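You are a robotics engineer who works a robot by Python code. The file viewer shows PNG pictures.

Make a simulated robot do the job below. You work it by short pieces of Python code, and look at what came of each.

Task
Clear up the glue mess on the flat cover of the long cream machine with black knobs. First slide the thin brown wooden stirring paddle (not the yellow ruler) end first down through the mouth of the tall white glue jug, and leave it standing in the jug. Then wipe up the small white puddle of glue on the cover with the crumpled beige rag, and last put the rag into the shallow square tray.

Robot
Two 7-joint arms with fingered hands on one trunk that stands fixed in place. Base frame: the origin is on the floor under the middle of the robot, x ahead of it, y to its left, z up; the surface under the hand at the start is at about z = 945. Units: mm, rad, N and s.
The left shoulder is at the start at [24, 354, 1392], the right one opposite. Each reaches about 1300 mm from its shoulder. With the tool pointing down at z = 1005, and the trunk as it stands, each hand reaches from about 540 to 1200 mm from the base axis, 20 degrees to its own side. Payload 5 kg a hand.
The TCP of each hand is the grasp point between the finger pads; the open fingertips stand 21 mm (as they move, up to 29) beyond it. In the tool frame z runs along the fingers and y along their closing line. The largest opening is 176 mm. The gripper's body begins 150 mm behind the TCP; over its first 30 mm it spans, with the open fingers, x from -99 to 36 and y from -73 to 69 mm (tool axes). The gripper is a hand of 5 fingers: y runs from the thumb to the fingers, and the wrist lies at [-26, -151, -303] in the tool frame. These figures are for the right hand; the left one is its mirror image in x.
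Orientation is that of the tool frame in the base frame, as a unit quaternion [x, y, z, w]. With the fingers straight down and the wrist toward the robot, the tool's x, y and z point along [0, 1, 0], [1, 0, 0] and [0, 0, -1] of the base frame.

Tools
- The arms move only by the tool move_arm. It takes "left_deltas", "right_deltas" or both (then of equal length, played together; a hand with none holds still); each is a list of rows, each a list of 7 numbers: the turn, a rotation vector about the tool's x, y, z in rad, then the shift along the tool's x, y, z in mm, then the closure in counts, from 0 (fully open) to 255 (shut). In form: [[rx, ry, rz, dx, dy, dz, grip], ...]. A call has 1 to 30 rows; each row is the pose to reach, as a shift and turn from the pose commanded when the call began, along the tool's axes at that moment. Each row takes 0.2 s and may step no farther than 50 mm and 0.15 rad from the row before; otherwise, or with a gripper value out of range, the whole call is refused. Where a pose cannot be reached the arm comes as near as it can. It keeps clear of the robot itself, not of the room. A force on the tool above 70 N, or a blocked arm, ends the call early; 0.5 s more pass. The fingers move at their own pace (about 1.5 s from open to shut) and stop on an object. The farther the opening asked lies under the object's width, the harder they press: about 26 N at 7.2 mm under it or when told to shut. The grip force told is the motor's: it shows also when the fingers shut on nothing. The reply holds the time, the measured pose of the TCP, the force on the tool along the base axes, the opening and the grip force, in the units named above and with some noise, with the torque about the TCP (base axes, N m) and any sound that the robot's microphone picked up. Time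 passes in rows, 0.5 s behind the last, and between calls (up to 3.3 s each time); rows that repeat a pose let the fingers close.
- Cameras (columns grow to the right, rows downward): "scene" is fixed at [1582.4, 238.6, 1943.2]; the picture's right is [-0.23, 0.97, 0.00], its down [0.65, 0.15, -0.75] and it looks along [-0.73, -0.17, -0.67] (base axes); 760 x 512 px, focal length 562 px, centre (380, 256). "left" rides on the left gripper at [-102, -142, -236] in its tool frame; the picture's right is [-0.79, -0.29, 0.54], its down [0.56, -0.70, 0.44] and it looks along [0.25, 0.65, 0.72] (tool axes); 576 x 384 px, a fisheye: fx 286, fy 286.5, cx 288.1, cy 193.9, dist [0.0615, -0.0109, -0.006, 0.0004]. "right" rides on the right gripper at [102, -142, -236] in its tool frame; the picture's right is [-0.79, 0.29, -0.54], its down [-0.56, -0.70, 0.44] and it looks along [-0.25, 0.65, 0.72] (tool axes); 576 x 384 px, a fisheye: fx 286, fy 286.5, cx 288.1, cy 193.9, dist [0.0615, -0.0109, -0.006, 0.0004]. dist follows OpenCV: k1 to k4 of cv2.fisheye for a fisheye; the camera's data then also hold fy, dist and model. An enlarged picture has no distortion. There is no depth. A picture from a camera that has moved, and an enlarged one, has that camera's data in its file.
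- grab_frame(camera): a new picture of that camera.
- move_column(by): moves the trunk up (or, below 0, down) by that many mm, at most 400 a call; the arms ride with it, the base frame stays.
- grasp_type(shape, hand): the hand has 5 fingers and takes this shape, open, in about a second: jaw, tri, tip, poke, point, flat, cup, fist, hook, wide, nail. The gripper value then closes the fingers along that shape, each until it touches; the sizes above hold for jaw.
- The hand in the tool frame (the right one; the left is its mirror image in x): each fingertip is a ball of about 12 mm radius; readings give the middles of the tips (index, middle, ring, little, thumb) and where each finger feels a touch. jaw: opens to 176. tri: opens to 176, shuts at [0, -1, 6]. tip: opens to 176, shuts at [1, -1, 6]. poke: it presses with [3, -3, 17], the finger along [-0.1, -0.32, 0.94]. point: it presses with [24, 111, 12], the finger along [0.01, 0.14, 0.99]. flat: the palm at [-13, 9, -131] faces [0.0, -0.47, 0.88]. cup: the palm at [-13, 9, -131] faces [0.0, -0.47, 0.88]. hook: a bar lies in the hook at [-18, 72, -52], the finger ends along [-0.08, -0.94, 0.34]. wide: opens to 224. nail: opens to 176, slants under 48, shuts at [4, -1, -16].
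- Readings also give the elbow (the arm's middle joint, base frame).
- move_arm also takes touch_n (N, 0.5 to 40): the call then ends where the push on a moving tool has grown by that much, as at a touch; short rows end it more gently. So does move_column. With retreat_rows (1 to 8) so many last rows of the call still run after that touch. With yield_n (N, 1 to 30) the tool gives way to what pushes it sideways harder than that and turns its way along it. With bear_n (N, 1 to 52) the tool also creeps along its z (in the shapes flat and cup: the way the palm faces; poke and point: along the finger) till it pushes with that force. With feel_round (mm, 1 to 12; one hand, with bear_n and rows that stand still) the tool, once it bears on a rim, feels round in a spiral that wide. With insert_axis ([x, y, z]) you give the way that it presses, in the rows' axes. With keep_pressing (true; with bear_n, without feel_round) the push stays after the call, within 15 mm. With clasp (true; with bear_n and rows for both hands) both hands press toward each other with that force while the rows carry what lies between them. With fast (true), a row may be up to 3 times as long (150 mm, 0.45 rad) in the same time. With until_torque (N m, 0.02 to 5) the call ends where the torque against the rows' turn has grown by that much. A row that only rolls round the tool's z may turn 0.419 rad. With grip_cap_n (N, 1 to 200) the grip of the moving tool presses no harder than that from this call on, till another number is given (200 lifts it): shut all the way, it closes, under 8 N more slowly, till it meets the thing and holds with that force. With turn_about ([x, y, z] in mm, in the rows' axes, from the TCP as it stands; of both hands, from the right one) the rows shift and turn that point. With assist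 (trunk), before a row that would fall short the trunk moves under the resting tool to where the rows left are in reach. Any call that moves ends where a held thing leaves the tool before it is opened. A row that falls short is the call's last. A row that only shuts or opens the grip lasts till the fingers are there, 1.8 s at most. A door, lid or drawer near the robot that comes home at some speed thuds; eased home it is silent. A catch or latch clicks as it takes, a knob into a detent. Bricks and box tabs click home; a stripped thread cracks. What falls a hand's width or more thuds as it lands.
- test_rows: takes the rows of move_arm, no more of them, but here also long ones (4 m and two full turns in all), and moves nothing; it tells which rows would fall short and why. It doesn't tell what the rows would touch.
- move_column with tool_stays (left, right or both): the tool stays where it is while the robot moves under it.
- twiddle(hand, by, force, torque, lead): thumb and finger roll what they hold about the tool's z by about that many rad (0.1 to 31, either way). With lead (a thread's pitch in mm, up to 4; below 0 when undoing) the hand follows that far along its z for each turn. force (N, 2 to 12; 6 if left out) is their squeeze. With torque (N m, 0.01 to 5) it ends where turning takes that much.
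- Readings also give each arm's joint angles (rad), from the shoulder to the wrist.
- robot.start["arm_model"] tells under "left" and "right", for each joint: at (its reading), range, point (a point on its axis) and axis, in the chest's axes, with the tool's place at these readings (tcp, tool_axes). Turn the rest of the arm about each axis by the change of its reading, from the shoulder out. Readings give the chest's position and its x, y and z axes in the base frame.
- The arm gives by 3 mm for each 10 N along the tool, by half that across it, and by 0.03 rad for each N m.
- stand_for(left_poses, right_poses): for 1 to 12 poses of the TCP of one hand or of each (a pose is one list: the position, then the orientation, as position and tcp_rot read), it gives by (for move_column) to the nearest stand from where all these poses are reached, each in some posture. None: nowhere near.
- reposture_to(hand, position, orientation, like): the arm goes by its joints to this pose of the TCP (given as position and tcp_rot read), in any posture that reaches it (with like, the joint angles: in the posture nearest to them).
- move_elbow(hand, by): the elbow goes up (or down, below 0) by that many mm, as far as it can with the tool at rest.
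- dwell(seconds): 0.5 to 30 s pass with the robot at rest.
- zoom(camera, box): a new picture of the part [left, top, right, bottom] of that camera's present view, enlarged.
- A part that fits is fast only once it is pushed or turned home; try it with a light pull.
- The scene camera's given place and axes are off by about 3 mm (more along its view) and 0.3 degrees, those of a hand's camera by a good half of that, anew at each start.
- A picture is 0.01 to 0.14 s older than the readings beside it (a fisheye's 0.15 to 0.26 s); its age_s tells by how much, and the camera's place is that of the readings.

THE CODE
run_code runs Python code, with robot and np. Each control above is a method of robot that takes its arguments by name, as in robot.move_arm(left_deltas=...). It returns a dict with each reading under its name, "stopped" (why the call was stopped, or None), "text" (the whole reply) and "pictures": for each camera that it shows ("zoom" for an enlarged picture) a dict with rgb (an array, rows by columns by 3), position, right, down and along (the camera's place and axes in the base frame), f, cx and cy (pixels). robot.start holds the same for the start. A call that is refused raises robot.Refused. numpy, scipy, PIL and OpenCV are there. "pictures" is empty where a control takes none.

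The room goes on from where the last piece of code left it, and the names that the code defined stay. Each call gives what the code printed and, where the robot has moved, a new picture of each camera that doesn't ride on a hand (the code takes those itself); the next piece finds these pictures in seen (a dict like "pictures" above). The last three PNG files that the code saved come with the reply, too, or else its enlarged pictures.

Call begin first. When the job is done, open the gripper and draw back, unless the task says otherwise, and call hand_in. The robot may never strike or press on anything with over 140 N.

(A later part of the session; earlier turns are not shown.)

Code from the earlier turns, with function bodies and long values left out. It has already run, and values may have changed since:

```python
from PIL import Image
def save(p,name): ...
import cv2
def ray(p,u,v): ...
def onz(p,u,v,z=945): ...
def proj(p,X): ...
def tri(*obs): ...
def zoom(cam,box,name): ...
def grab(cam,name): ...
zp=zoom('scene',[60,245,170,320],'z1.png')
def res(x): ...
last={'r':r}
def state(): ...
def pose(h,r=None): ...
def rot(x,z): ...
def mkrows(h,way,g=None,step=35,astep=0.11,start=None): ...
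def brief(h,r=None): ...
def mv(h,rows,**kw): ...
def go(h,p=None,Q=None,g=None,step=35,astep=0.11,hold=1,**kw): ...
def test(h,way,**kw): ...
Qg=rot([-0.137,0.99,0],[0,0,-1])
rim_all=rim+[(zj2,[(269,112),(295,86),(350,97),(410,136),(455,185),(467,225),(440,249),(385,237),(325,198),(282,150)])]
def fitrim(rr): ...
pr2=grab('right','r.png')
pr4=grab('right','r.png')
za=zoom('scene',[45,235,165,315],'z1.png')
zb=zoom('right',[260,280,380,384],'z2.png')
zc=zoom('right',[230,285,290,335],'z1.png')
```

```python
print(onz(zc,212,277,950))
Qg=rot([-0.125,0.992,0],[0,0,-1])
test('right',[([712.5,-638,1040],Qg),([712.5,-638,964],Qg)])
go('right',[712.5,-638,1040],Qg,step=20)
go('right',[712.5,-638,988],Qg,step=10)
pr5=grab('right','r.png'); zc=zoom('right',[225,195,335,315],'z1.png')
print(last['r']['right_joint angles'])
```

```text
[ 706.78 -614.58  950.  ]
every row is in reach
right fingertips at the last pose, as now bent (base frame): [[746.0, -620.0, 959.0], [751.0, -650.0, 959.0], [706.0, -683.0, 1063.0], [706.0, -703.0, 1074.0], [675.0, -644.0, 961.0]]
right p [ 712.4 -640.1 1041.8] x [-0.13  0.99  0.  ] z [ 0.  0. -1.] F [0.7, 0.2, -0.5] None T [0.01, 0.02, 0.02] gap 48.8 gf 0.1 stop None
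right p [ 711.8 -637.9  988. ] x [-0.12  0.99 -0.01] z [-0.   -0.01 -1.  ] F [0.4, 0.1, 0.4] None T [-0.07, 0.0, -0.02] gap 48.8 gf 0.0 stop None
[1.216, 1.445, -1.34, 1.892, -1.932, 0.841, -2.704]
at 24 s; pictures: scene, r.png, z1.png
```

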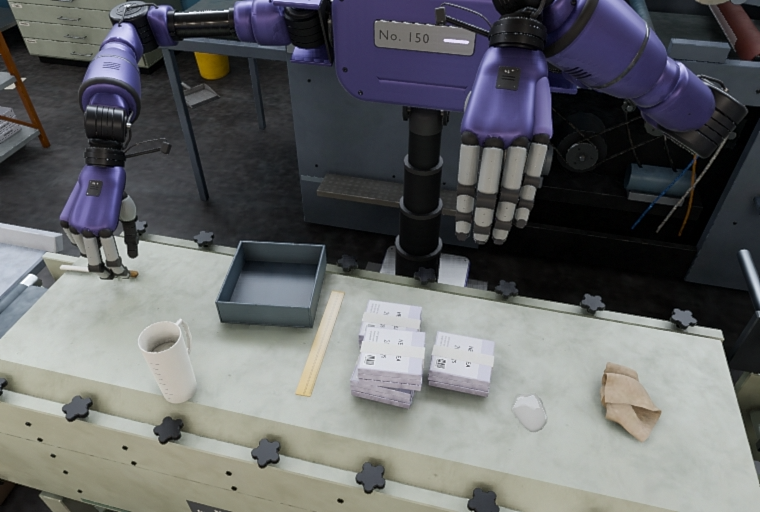

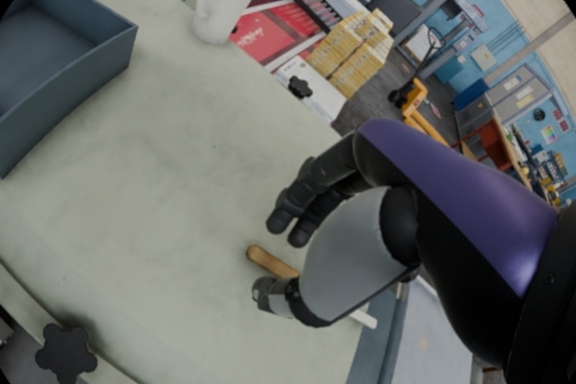

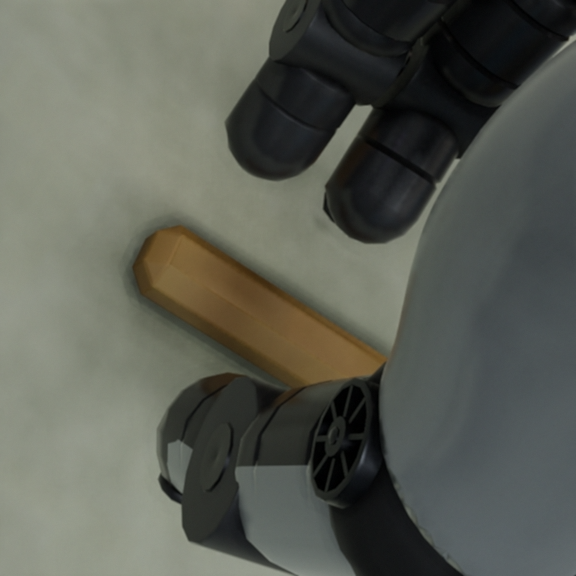

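```python
print([onz(zc,u,v,951) for u,v in [(138,252),(183,226),(142,294),(385,357),(290,386)]])
go('right',[711.5,-638,960],Qg,step=3,touch_n=3)
zc=zoom('right',[225,195,335,315],'z1.png');za=zoom('scene',[45,235,165,315],'z2.png')
```

```text
[array([ 710.95, -612.4 ,  951.  ]), array([ 724.25, -618.52,  951.  ]), array([ 702.93, -618.64,  951.  ]), array([ 731.34, -682.86,  951.  ]), array([ 707.92, -662.52,  951.  ])]
right p [ 711.6 -636.8  966.6] x [-0.12  0.99  0.  ] z [-0. -0. -1.] F [-0.4, 0.5, 0.6] None T [-0.01, -0.03, 0.01] gap 48.8 gf 0.1 stop stopped in row 10 (right hand): the force on the tool changed by as much as was asked; the commanded pose now lies on the row's line, as far along as the tool got
    right_touch [None, None, None, None, [6.6, -42.8, 22.0]]
    stopped in row 10 (right hand) the force on the tool changed by as much as was asked; the commanded pose now lies on the row's line, as far along as the tool got
at 26 s; pictures: scene, z1.png, z2.png
```

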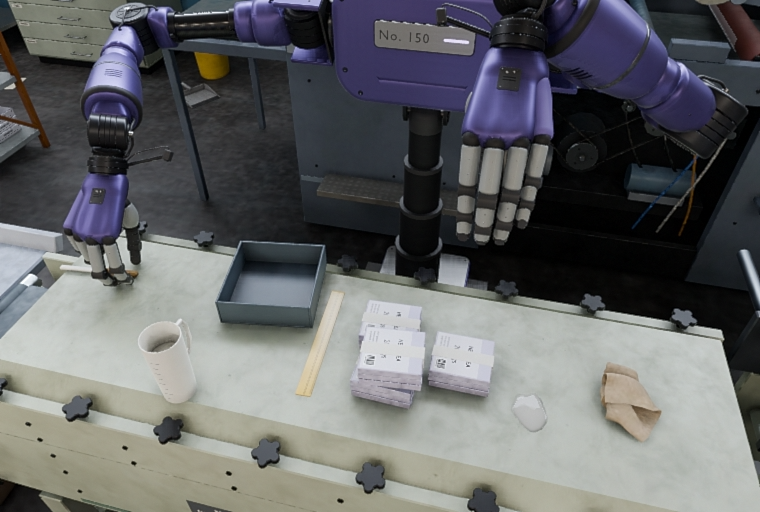

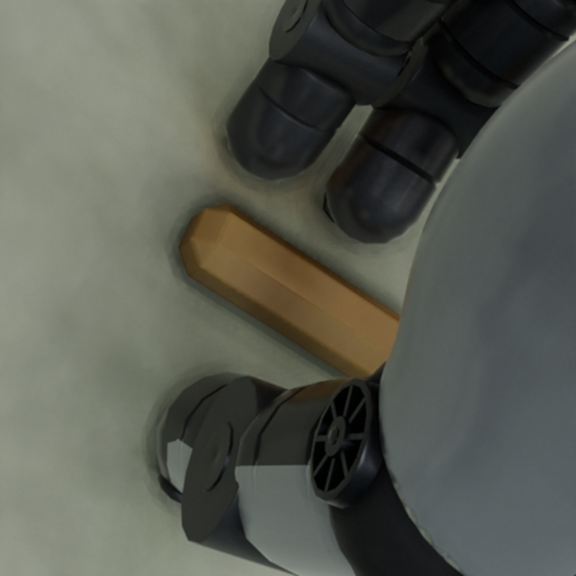

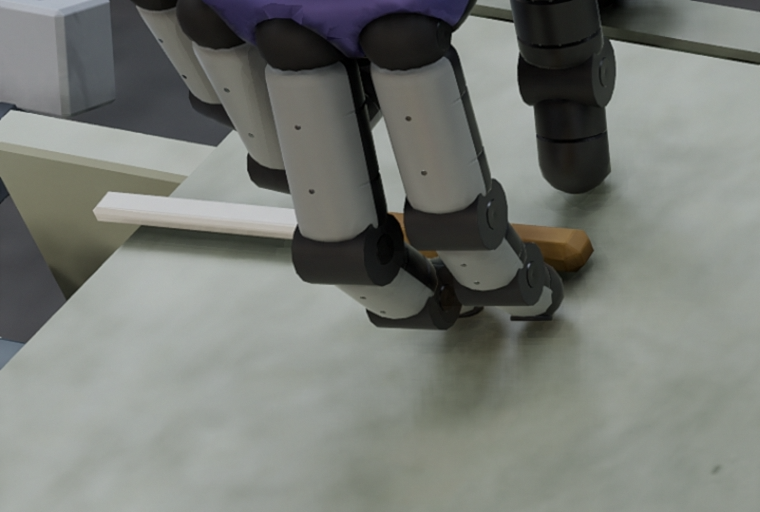

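```python
mv('right',[[0,0,0,0,2,0.5,205],[0,0,0,0,2,0.5,215]])
mv('right',[[0,0,0,0,0,0,255]]*3,grip_cap_n=15)
print(last['r']['right_fingertips'])
zc=zoom('right',[225,195,335,315],'z1.png');za=zoom('scene',[45,235,165,315],'z2.png')
```

```text
right p [ 714.6 -636.6  966.5] x [-0.12  0.99  0.  ] z [ 0.  0. -1.] F [-0.2, 0.8, 0.3] None T [0.01, 0.03, 0.04] gap 26.5 gf 20.7 stop stopped in row 2 (right hand): the held thing left the tool; the commanded pose is now the measured one
    right_touch [[14.6, 13.0, 5.2], [-14.8, 12.0, 5.2], None, None, [1.2, -5.5, 3.8]]
    stopped in row 2 (right hand) the held thing left the tool; the commanded pose is now the measured one
right p [ 714.5 -636.6  966.7] x [-0.12  0.99  0.  ] z [-0.  0. -1.] F [-0.7, 0.0, -0.8] [-0.09, 0.04, 0.33] T [-0.04, -0.02, 0.02] gap 23.1 gf 15.0 stop None
    right_touch [[14.2, 12.0, 5.7], [-15.0, 11.1, 6.1], None, None, [-0.2, -6.1, 6.3]]
[[14.3, 22.2, 5.5], [-15.8, 21.9, 5.5], [-43.7, -8.3, -114.4], [-65.4, -10.3, -122.9], [1.4, -17.3, 3.2]]
at 29 s; pictures: scene, z1.png, z2.png
```

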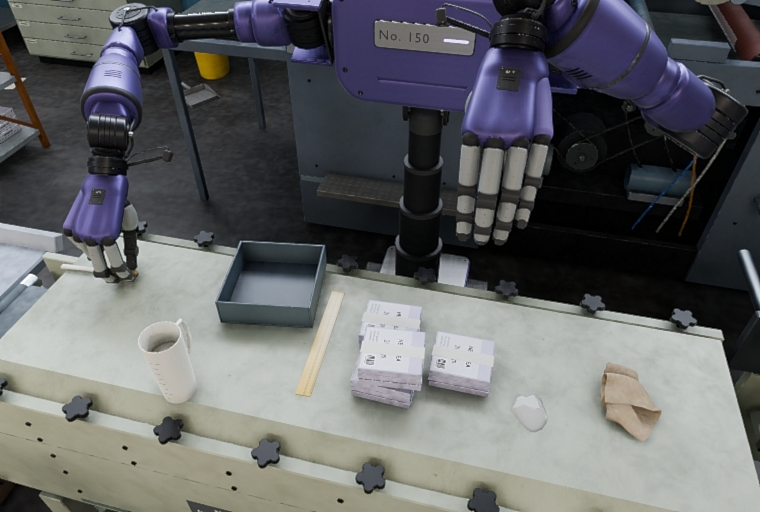

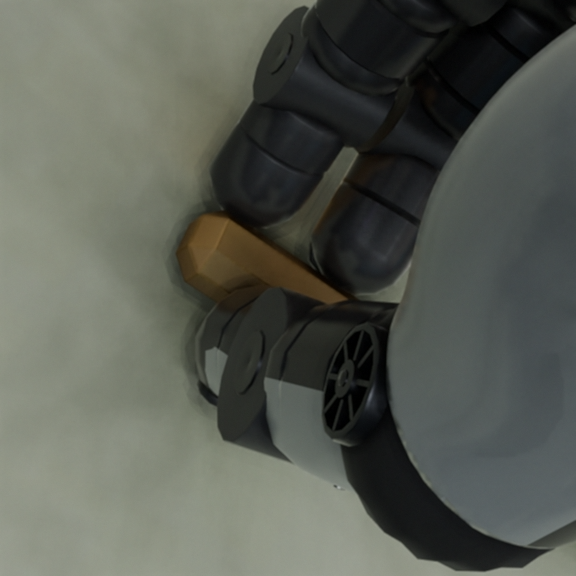

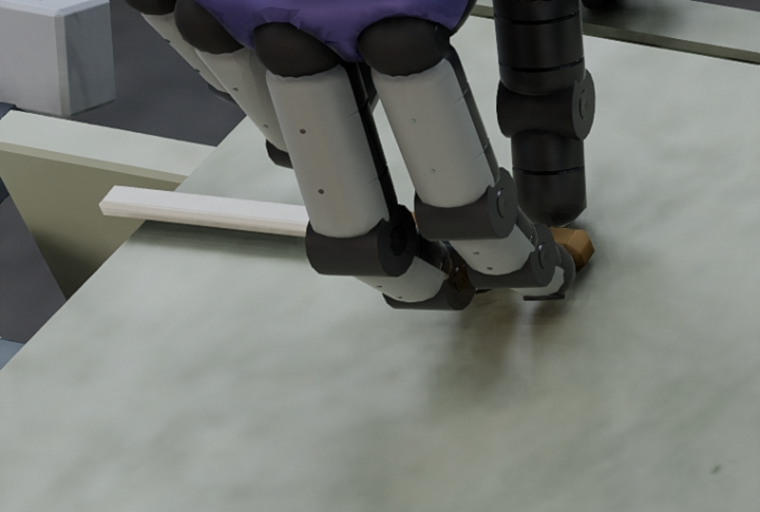

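```python
p,Q=pose('right')
go('right',p+[0,0,40],None,step=5,hold=2)
zc=zoom('right',[225,195,335,315],'z1.png');za=zoom('scene',[45,225,165,305],'z2.png');pr6=grab('right','r.png')
```

```text
right p [ 712.6 -635.9 1006.5] x [-0.12  0.99  0.  ] z [-0.  0. -1.] F [-0.6, -0.6, 0.4] [0.22, -0.02, -0.1] T [0.01, -0.01, 0.0] gap 23.1 gf 14.7 stop None
    right_touch [[14.3, 12.0, 6.2], [-15.1, 11.2, 6.0], None, None, [0.0, -6.5, 5.9]]
at 31 s; pictures: scene, z1.png, z2.png, r.png
```

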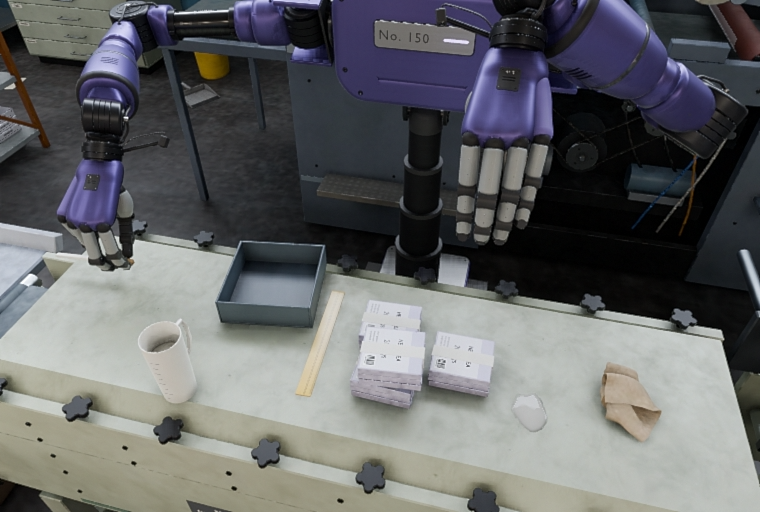

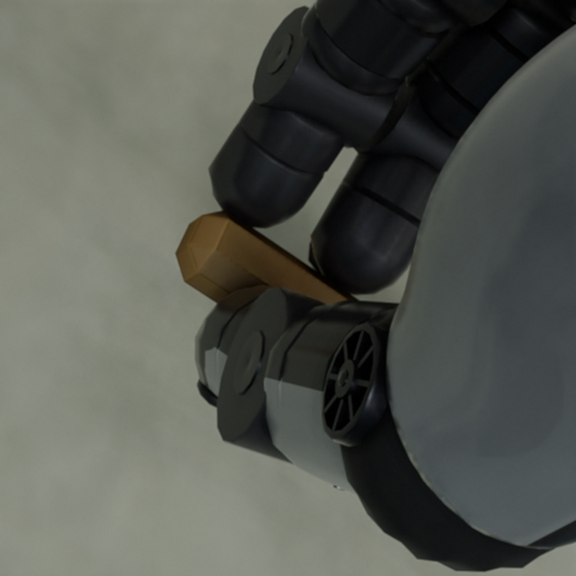

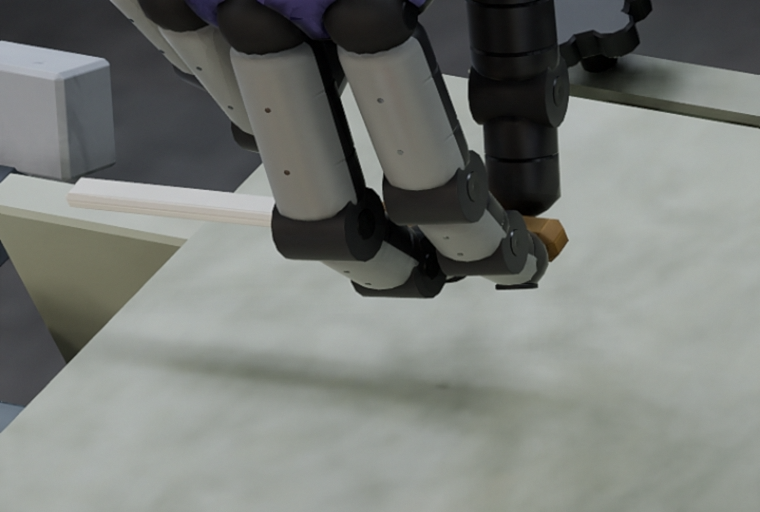

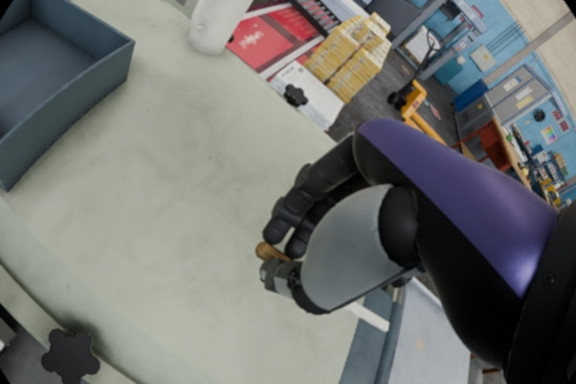

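```python
a=np.radians(70); Qi=rot([0,0,1],[np.cos(a),np.sin(a),0])
test('right',[([730,-620,1200],Qg),([900,-500,1340],Qi),([1000,-342,1340],Qi),([1000,-342,1140],Qi)],step=100,astep=0.3)
go('right',[730,-620,1200],Qg,step=25)
if not last['r']['stopped']: go('right',[900,-500,1340],Qi,step=25,astep=0.07)
print(last['r']['right_joint angles'])
pr7=grab('right','r.png')
```

```text
every row is in reach
right fingertips at the last pose, as now bent (base frame): [[1023.0, -344.0, 1154.0], [1023.0, -345.0, 1124.0], [954.0, -447.0, 1096.0], [950.0, -456.0, 1075.0], [986.0, -333.0, 1141.0]]
right p [ 731.  -619.1 1200.4] x [-0.12  0.99  0.  ] z [-0.  0. -1.] F [0.2, 0.3, -0.1] None T [0.04, 0.02, 0.0] gap 23.1 gf 15.0 stop None
    right_touch [[14.7, 11.9, 5.6], [-14.6, 11.4, 6.6], None, None, [0.0, -6.1, 6.2]]
right p [ 900.5 -500.4 1340.7] x [-0.    0.01  1.  ] z [ 0.34  0.94 -0.01] F [-0.1, -0.5, 0.2] None T [-0.01, 0.03, -0.01] gap 22.7 gf 14.8 stop None
    right_touch [[14.8, 11.8, 6.2], [-14.6, 11.0, 6.2], None, None, [0.3, -6.6, 5.7]]
[0.862, 1.234, -0.759, 1.6, -0.532, 0.332, -2.822]
at 39 s; pictures: scene, r.png
```

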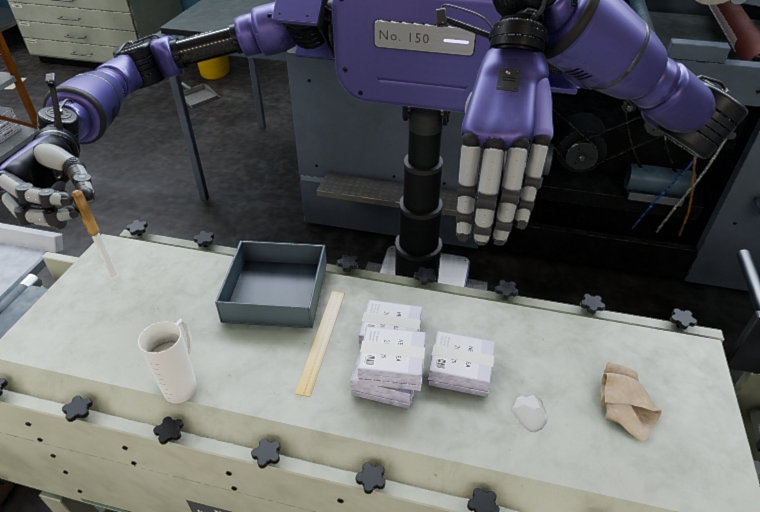

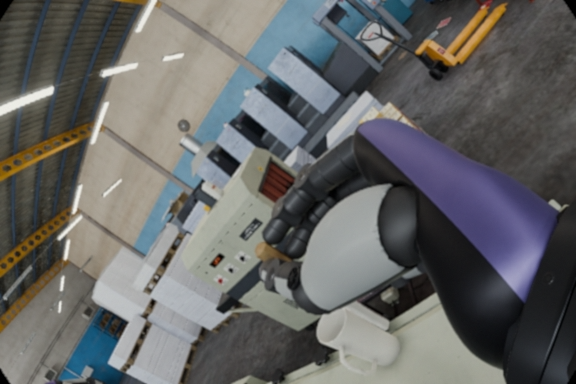

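```python
za=zoom('scene',[30,180,180,290],'z1.png');zb=zoom('right',[305,285,415,384],'z2.png');zl=zoom('left',[470,0,576,130],'z3.png')
```

```text
at 39 s; pictures: z1.png, z2.png, z3.png
```

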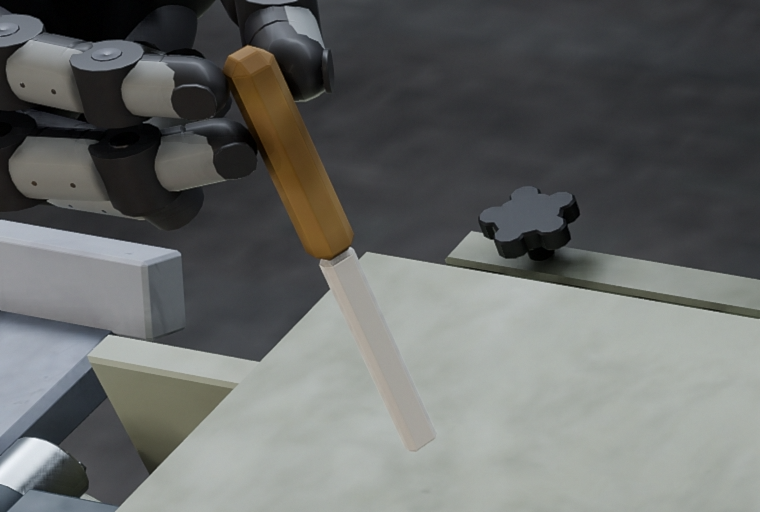

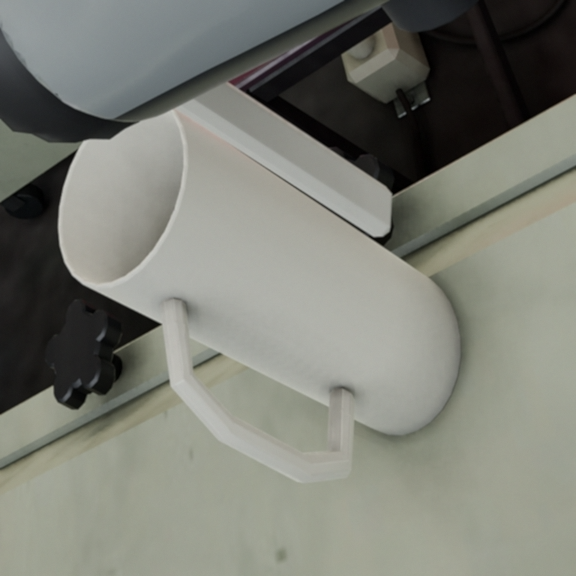

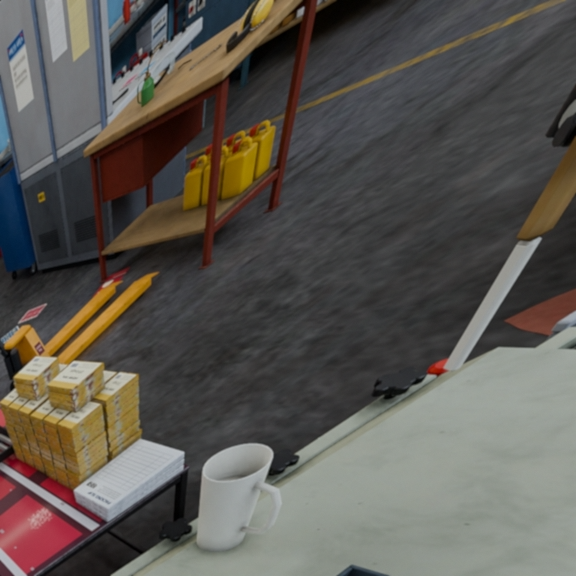

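```python
tip,e=tri((za,422,443),(zb,389,214),(zl,452,368)); print(tip,e)
print(tri((za,422,443),(zb,389,214)), tri((za,338,256),(zl,529,240)),tri((za,422,443),(zl,452,368)))
p,Q=pose('right'); print('tool',Q.inv().apply(tip-p))
rim_all.append((zb,[(59,225),(66,175),(80,148),(176,112),(187,150),(180,200),(155,250),(120,281),(90,284),(68,262)]))
fitrim([rim_all[1],rim_all[3],rim_all[4]]); fitrim([rim_all[0],rim_all[4]])
```

```text
[ 904.15 -481.73 1153.64] [2.6, 1.8, 3.0]
(array([ 903.17, -481.46, 1151.55]), [1.3, 1.3]) (array([ 906.87, -477.66, 1263.97]), [2.0, 2.0]) (array([ 904.87, -478.75, 1156.45]), [2.1, 2.1])
tool [-186.94   -3.54   19.83]
[ 999.53 -335.86 1110.79   39.32] 4.431210258551609
[1001.3  -332.64 1113.38   39.59] 0.6877346276565415
at 39 s; pictures: none, as the robot has not moved
```

```python
tipT=np.array([-187,-2,18.]); J=np.array([1000.5,-335,1110])
Pt=J+[0,0,25]-Qi.apply(tipT); print(Pt)
go('right',Pt+[0,0,20],Qi,step=20)
go('right',Pt,Qi,step=10)
za=zoom('scene',[70,240,240,400],'z1.png');zb=zoom('right',[330,270,450,384],'z2.png');zl=zoom('left',[470,0,560,110],'z3.png')
```

```text
[ 996.22 -352.6  1322.  ]
right p [ 993.7 -353.4 1341.5] x [-0.  0.  1.] z [ 0.34  0.94 -0.  ] F [0.4, -0.2, -1.1] None T [-0.02, 0.07, 0.06] gap 22.7 gf 16.0 stop None
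    right_touch [[15.2, 12.0, 6.1], [-15.2, 11.2, 6.0], None, None, [0.2, -5.9, 6.4]]
right p [ 997.5 -352.  1321.8] x [-0.   -0.01  1.  ] z [0.34 0.94 0.01] F [0.3, -0.2, 0.0] None T [0.01, 0.03, 0.01] gap 22.7 gf 15.4 stop None
    right_touch [[15.6, 12.2, 5.7], [-15.5, 11.2, 6.1], None, None, [-0.2, -5.7, 5.7]]
at 44 s; pictures: scene, z1.png, z2.png, z3.png
```

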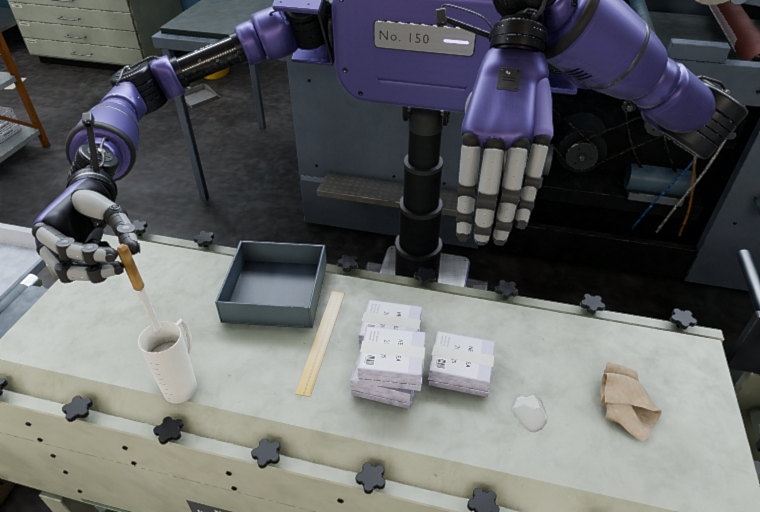

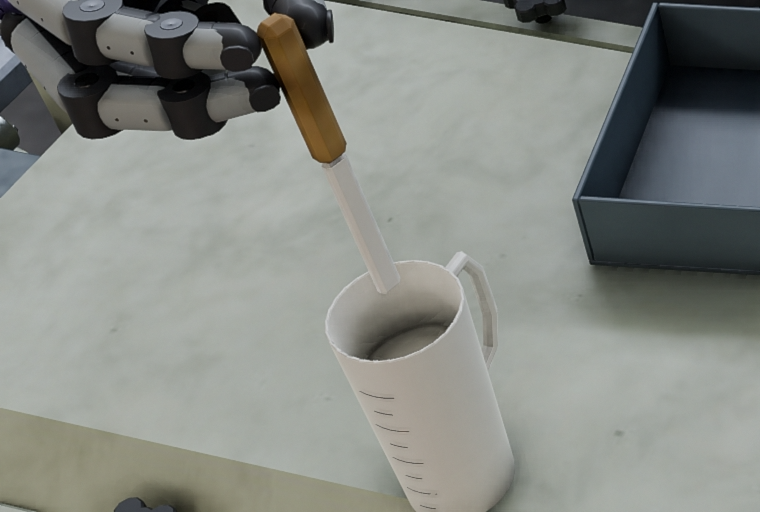

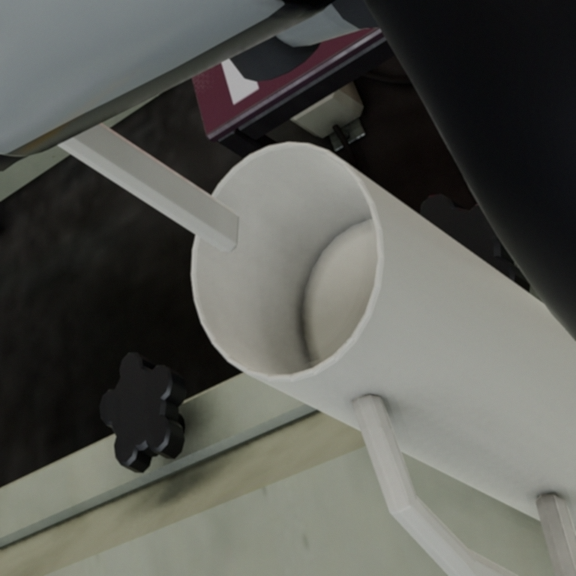

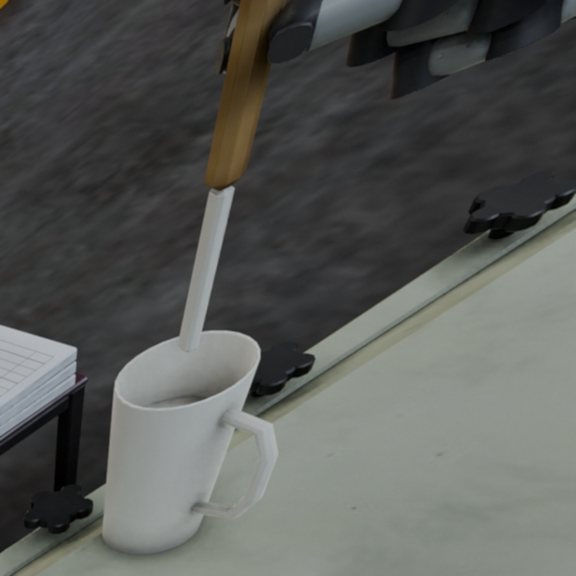

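```python
go('right',[996.5,-352.5,1165],Qi,step=6,touch_n=2.5)
za=zoom('scene',[70,270,240,410],'z1.png');zb=zoom('right',[250,220,400,360],'z2.png');zl=zoom('left',[470,10,560,120],'z3.png')
```

```text
right p [ 996.2 -353.  1165.5] x [0. 0. 1.] z [ 0.34  0.94 -0.  ] F [0.4, -1.1, -0.7] None T [0.02, 0.04, -0.02] gap 21.3 gf 15.0 stop None
    right_touch [[15.3, 11.5, 5.6], [-15.2, 10.5, 6.4], None, None, [1.1, -7.4, 7.4]]
at 51 s; pictures: scene, z1.png, z2.png, z3.png
```

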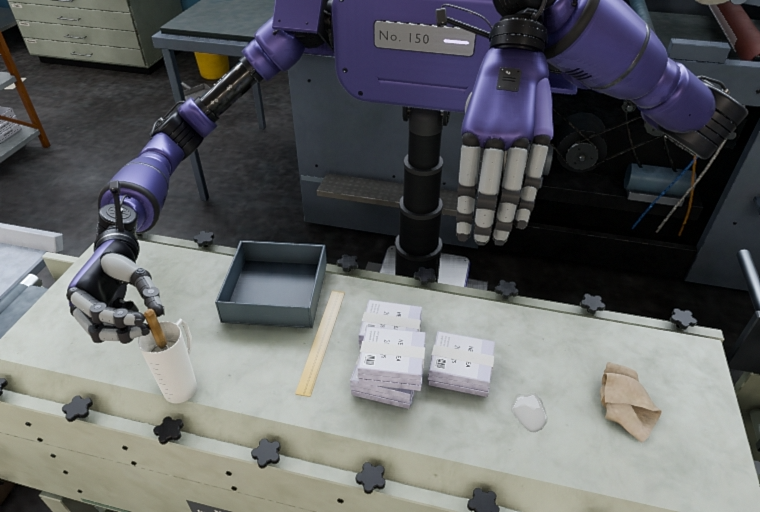

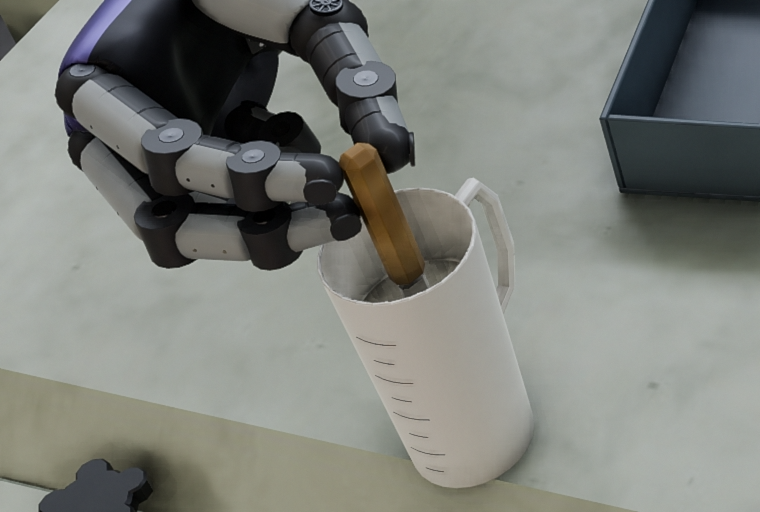

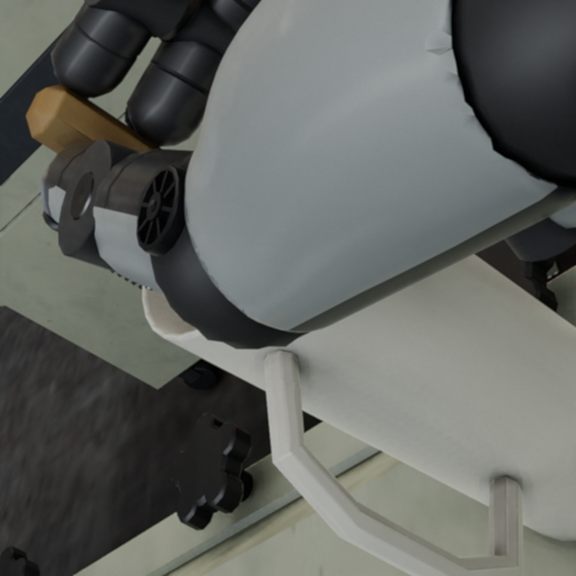

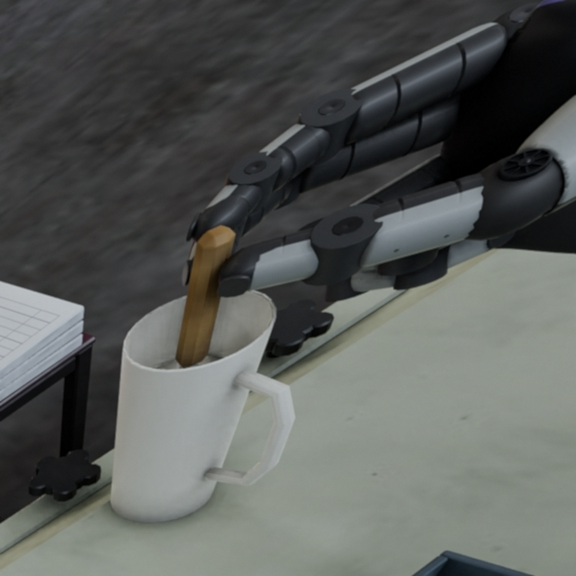

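```python
go('right',[996.5,-352.5,1143],Qi,step=2,touch_n=2)
za=zoom('scene',[70,270,240,410],'z1.png');zl=zoom('left',[480,20,550,100],'z3.png')
```

```text
right p [ 995.  -350.6 1141.8] x [0. 0. 1.] z [ 0.34  0.94 -0.  ] F [1.1, 0.0, 0.3] None T [0.02, -0.01, 0.0] gap 19.6 gf 14.8 stop None
    right_touch [[15.7, 10.9, 7.0], [-14.6, 9.9, 6.3], None, None, [1.5, -7.0, 8.2]]
at 54 s; pictures: scene, z1.png, z3.png
```

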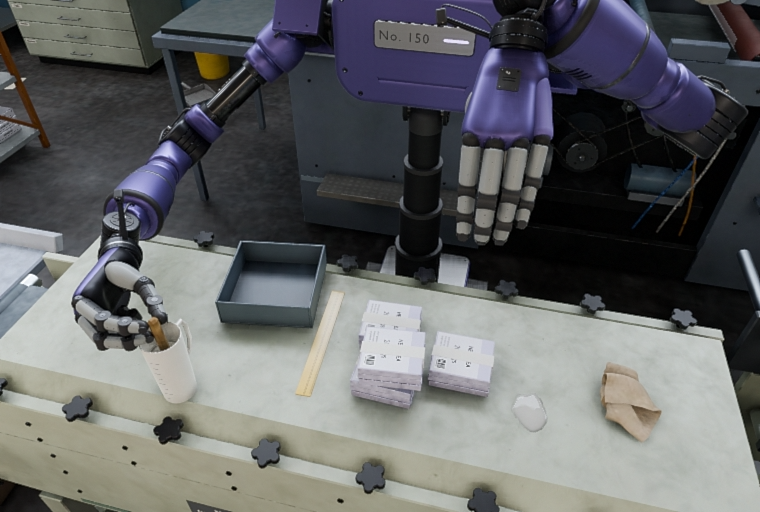

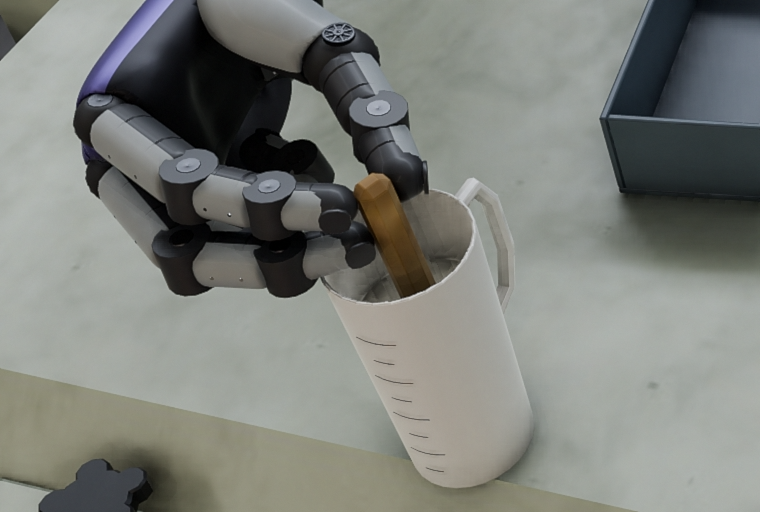

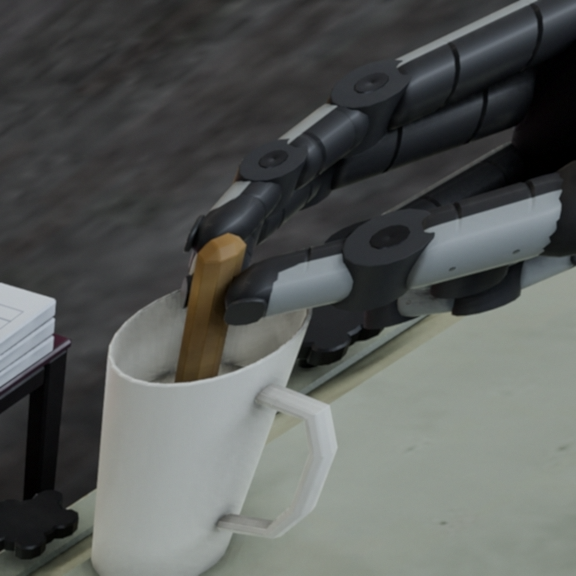

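```python
mv('right',[[0,0,0,0,0,0,g] for g in [228,222,216,210,200,190,180,180,180]])
za=zoom('scene',[70,270,240,410],'z1.png');zl=zoom('left',[480,20,550,100],'z3.png')
```

```text
right p [ 995.  -350.8 1142. ] x [0. 0. 1.] z [ 0.34  0.94 -0.  ] F [0.4, 0.4, -0.4] [-0.03, -0.04, 0.02] T [-0.04, 0.0, 0.02] gap 50.4 gf 0.1 stop None
at 57 s; pictures: scene, z1.png, z3.png
```

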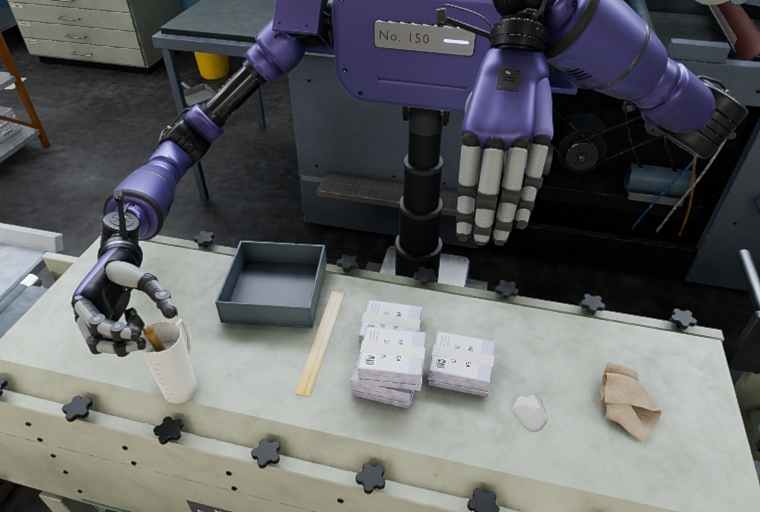

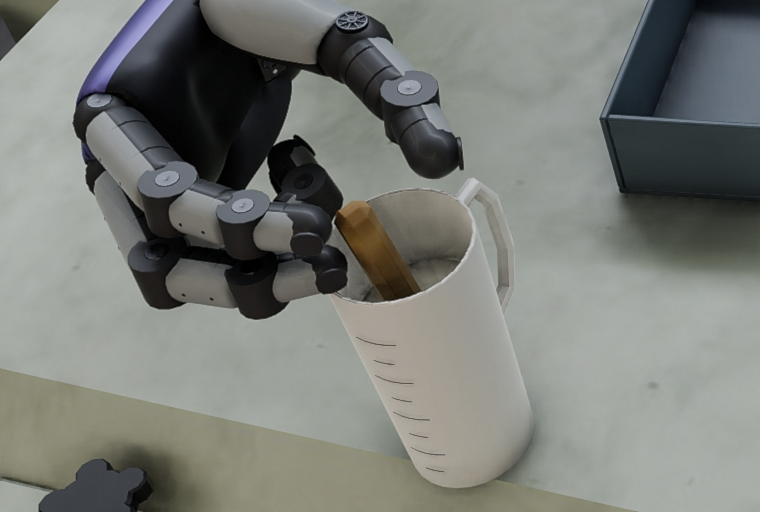

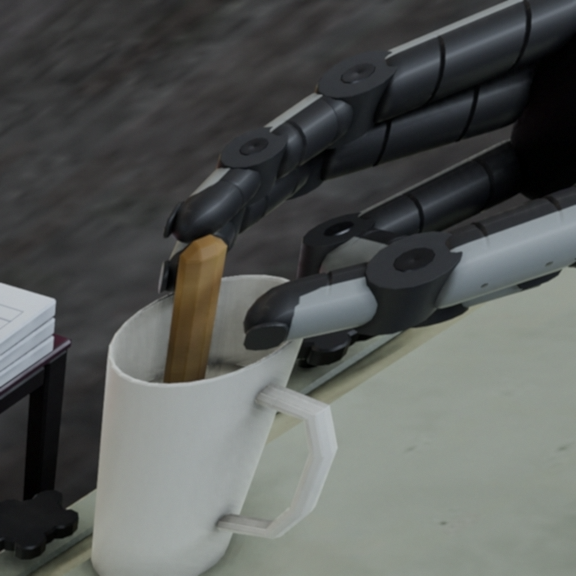

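```python
p,Q=pose('right')
go('right',p+np.array([4,-8,30]),Qi,step=5,hold=0)
go('right',p+np.array([-10,-50,110]),Qi,step=15,hold=0)
go('right',[860,-560,1320],Qi,step=30)
za=zoom('scene',[105,300,240,410],'z1.png')
zr=zoom('scene',[570,345,690,455],'z2.png')
zl=zoom('left',[225,270,345,384],'z3.png')
```

```text
right p [1000.4 -360.9 1172.7] x [-0.   -0.01  1.  ] z [0.34 0.94 0.01] F [0.2, -0.8, -0.1] None T [0.0, -0.02, 0.05] gap 50.6 gf 0.0 stop None
right p [ 984.3 -396.7 1253.3] x [0.   0.01 1.  ] z [ 0.35  0.94 -0.01] F [0.1, 0.0, 0.8] None T [-0.03, 0.02, 0.0] gap 50.6 gf 0.1 stop None
right p [ 859.9 -561.2 1318. ] x [ 0. -0.  1.] z [0.34 0.94 0.  ] F [0.2, 0.3, -0.2] None T [0.06, -0.01, -0.06] gap 50.6 gf 0.0 stop None
at 64 s; pictures: scene, z1.png, z2.png, z3.png
```

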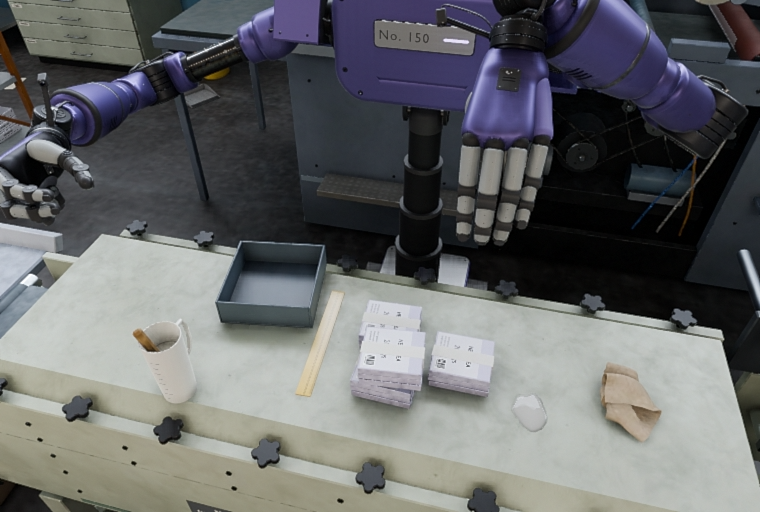

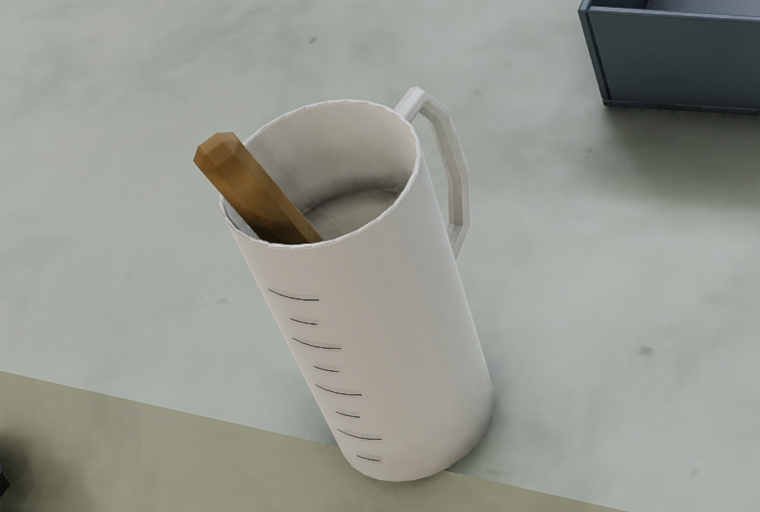

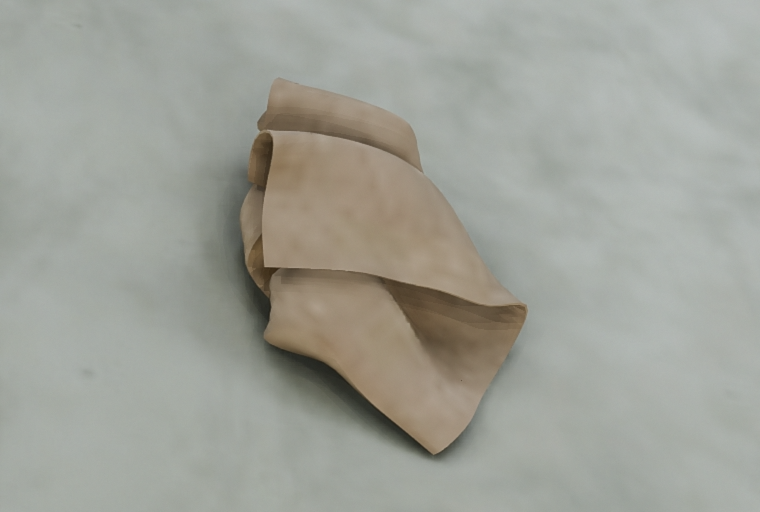

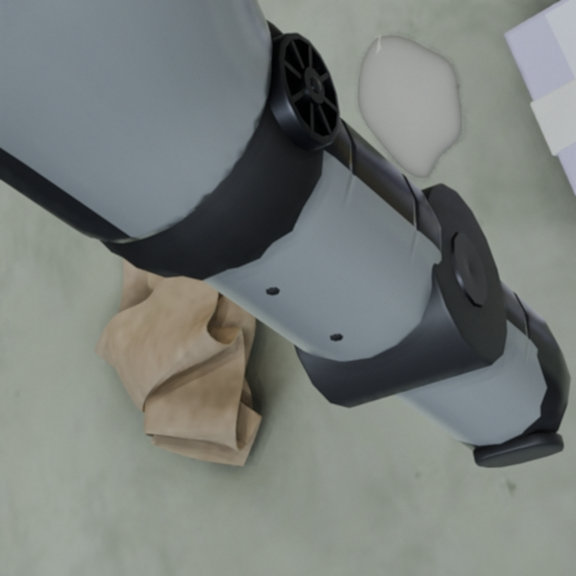

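```python
zpud=zoom('scene',[420,325,570,445],'z1.png')
print('rag corners',tri((zr,279,78),(zl,245,465)),tri((zr,412,126),(zl,155,447)),tri((zr,526,306),(zl,97,352)),tri((zr,265,266),(zl,222,296)))
print([onz(zr,u,v,955) for u,v in [(279,78),(412,126),(526,306),(436,455),(265,338),(242,220)]])
Qd=rot([0,1,0],[0,0,-1])
go('left',[850,600,1200],Qd,step=35)
pl1=grab('left','l.png')
```

```text
rag corners (array([737.11, 541.61, 966.7 ]), [0.7, 0.7]) (array([763.05, 592.62, 979.06]), [2.2, 2.2]) (array([832.9 , 639.53, 958.04]), [1.6, 1.6]) (array([829.21, 537.9 , 950.23]), [3.0, 3.0])
[array([726.51, 545.88, 955.  ]), array([740.88, 603.74, 955.  ]), array([829.48, 642.34, 955.  ]), array([912.98, 596.92, 955.  ]), array([872.15, 531.41, 955.  ]), array([812.25, 524.94, 955.  ])]
left p [ 850.6  600.3 1202.2] x [-0.  1.  0.] z [ 0.  0. -1.] F [-0.8, -0.9, 0.0] None T [0.16, -0.11, 0.04] gap 175.6 gf 0.0 stop None
at 67 s; pictures: scene, z1.png, l.png
```

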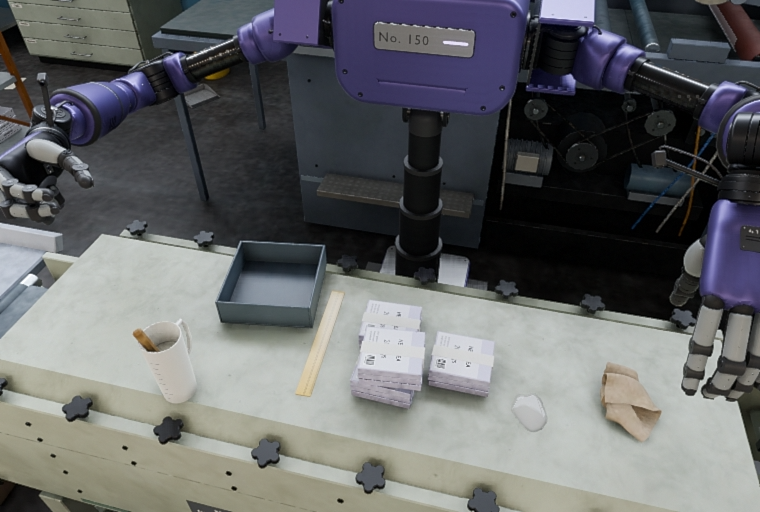

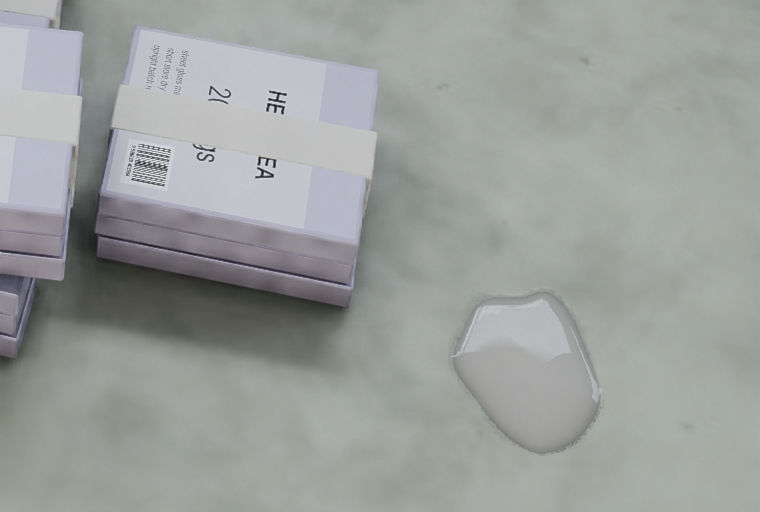

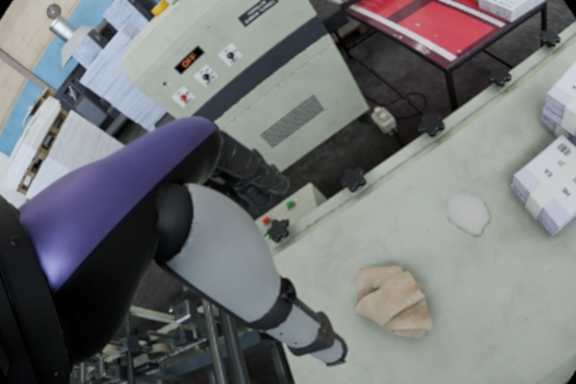

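```python
zl=zoom('left',[345,255,445,350],'z1.png')
zl2=zoom('left',[430,130,576,260],'z2.png')
def projN(p,X):
    X=X-np.array(p['position']); c=np.stack([X@p['right'],X@p['down'],X@p['along']],-1)
    if p.get('model')=='fisheye':
        r=np.hypot(c[...,0],c[...,1])+1e-9; th=np.arctan2(r,c[...,2]); k=p['dist']
        td=th*(1+k[0]*th**2+k[1]*th**4+k[2]*th**6+k[3]*th**8)
        return p['cx']+p['f']*td*c[...,0]/r,p['cy']+p['fy']*td*c[...,1]/r
    return p['cx']+p['f']*c[...,0]/c[...,2],p['cy']+p['f']*c[...,1]/c[...,2]
def top(p,x0,x1,y0,y1,z=944,s=2,name=None,grid=50):
    xs=np.arange(x1,x0,-1/s);ys=np.arange(y1,y0,-1/s)
    X=np.stack(np.broadcast_arrays(xs[:,None],ys[None,:],z),-1).astype(float)
    u,v=projN(p,X); im=cv2.remap(np.array(p['rgb']).astype('uint8'),u.astype('float32'),v.astype('float32'),cv2.INTER_LINEAR)
    im=np.ascontiguousarray(im)
    if grid:
        for x in range(int(np.ceil(x0/grid)*grid),x1,grid):
            i=int((x1-x)*s); cv2.line(im,(0,i),(im.shape[1],i),(255,60,60),1); cv2.putText(im,str(x),(2,i-2),0,0.4,(255,255,0),1)
        for y in range(int(np.ceil(y0/grid)*grid),y1,grid):
            i=int((y1-y)*s); cv2.line(im,(i,0),(i,im.shape[0]),(255,60,60),1); cv2.putText(im,str(y),(i+2,12),0,0.4,(255,255,0),1)
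    if name: Image.fromarray(im).save(name)
    return im
zs=robot.zoom(camera='scene',box=[420,320,690,470])['pictures']['zoom']
zl3=robot.zoom(camera='left',box=[340,130,576,360])['pictures']['zoom']
Image.fromarray(np.vstack([top(zs,700,1020,250,700),top(zl3,700,1020,250,700)])).save('z3.png')
```

```text
at 67 s; pictures: z1.png, z2.png, z3.png
```

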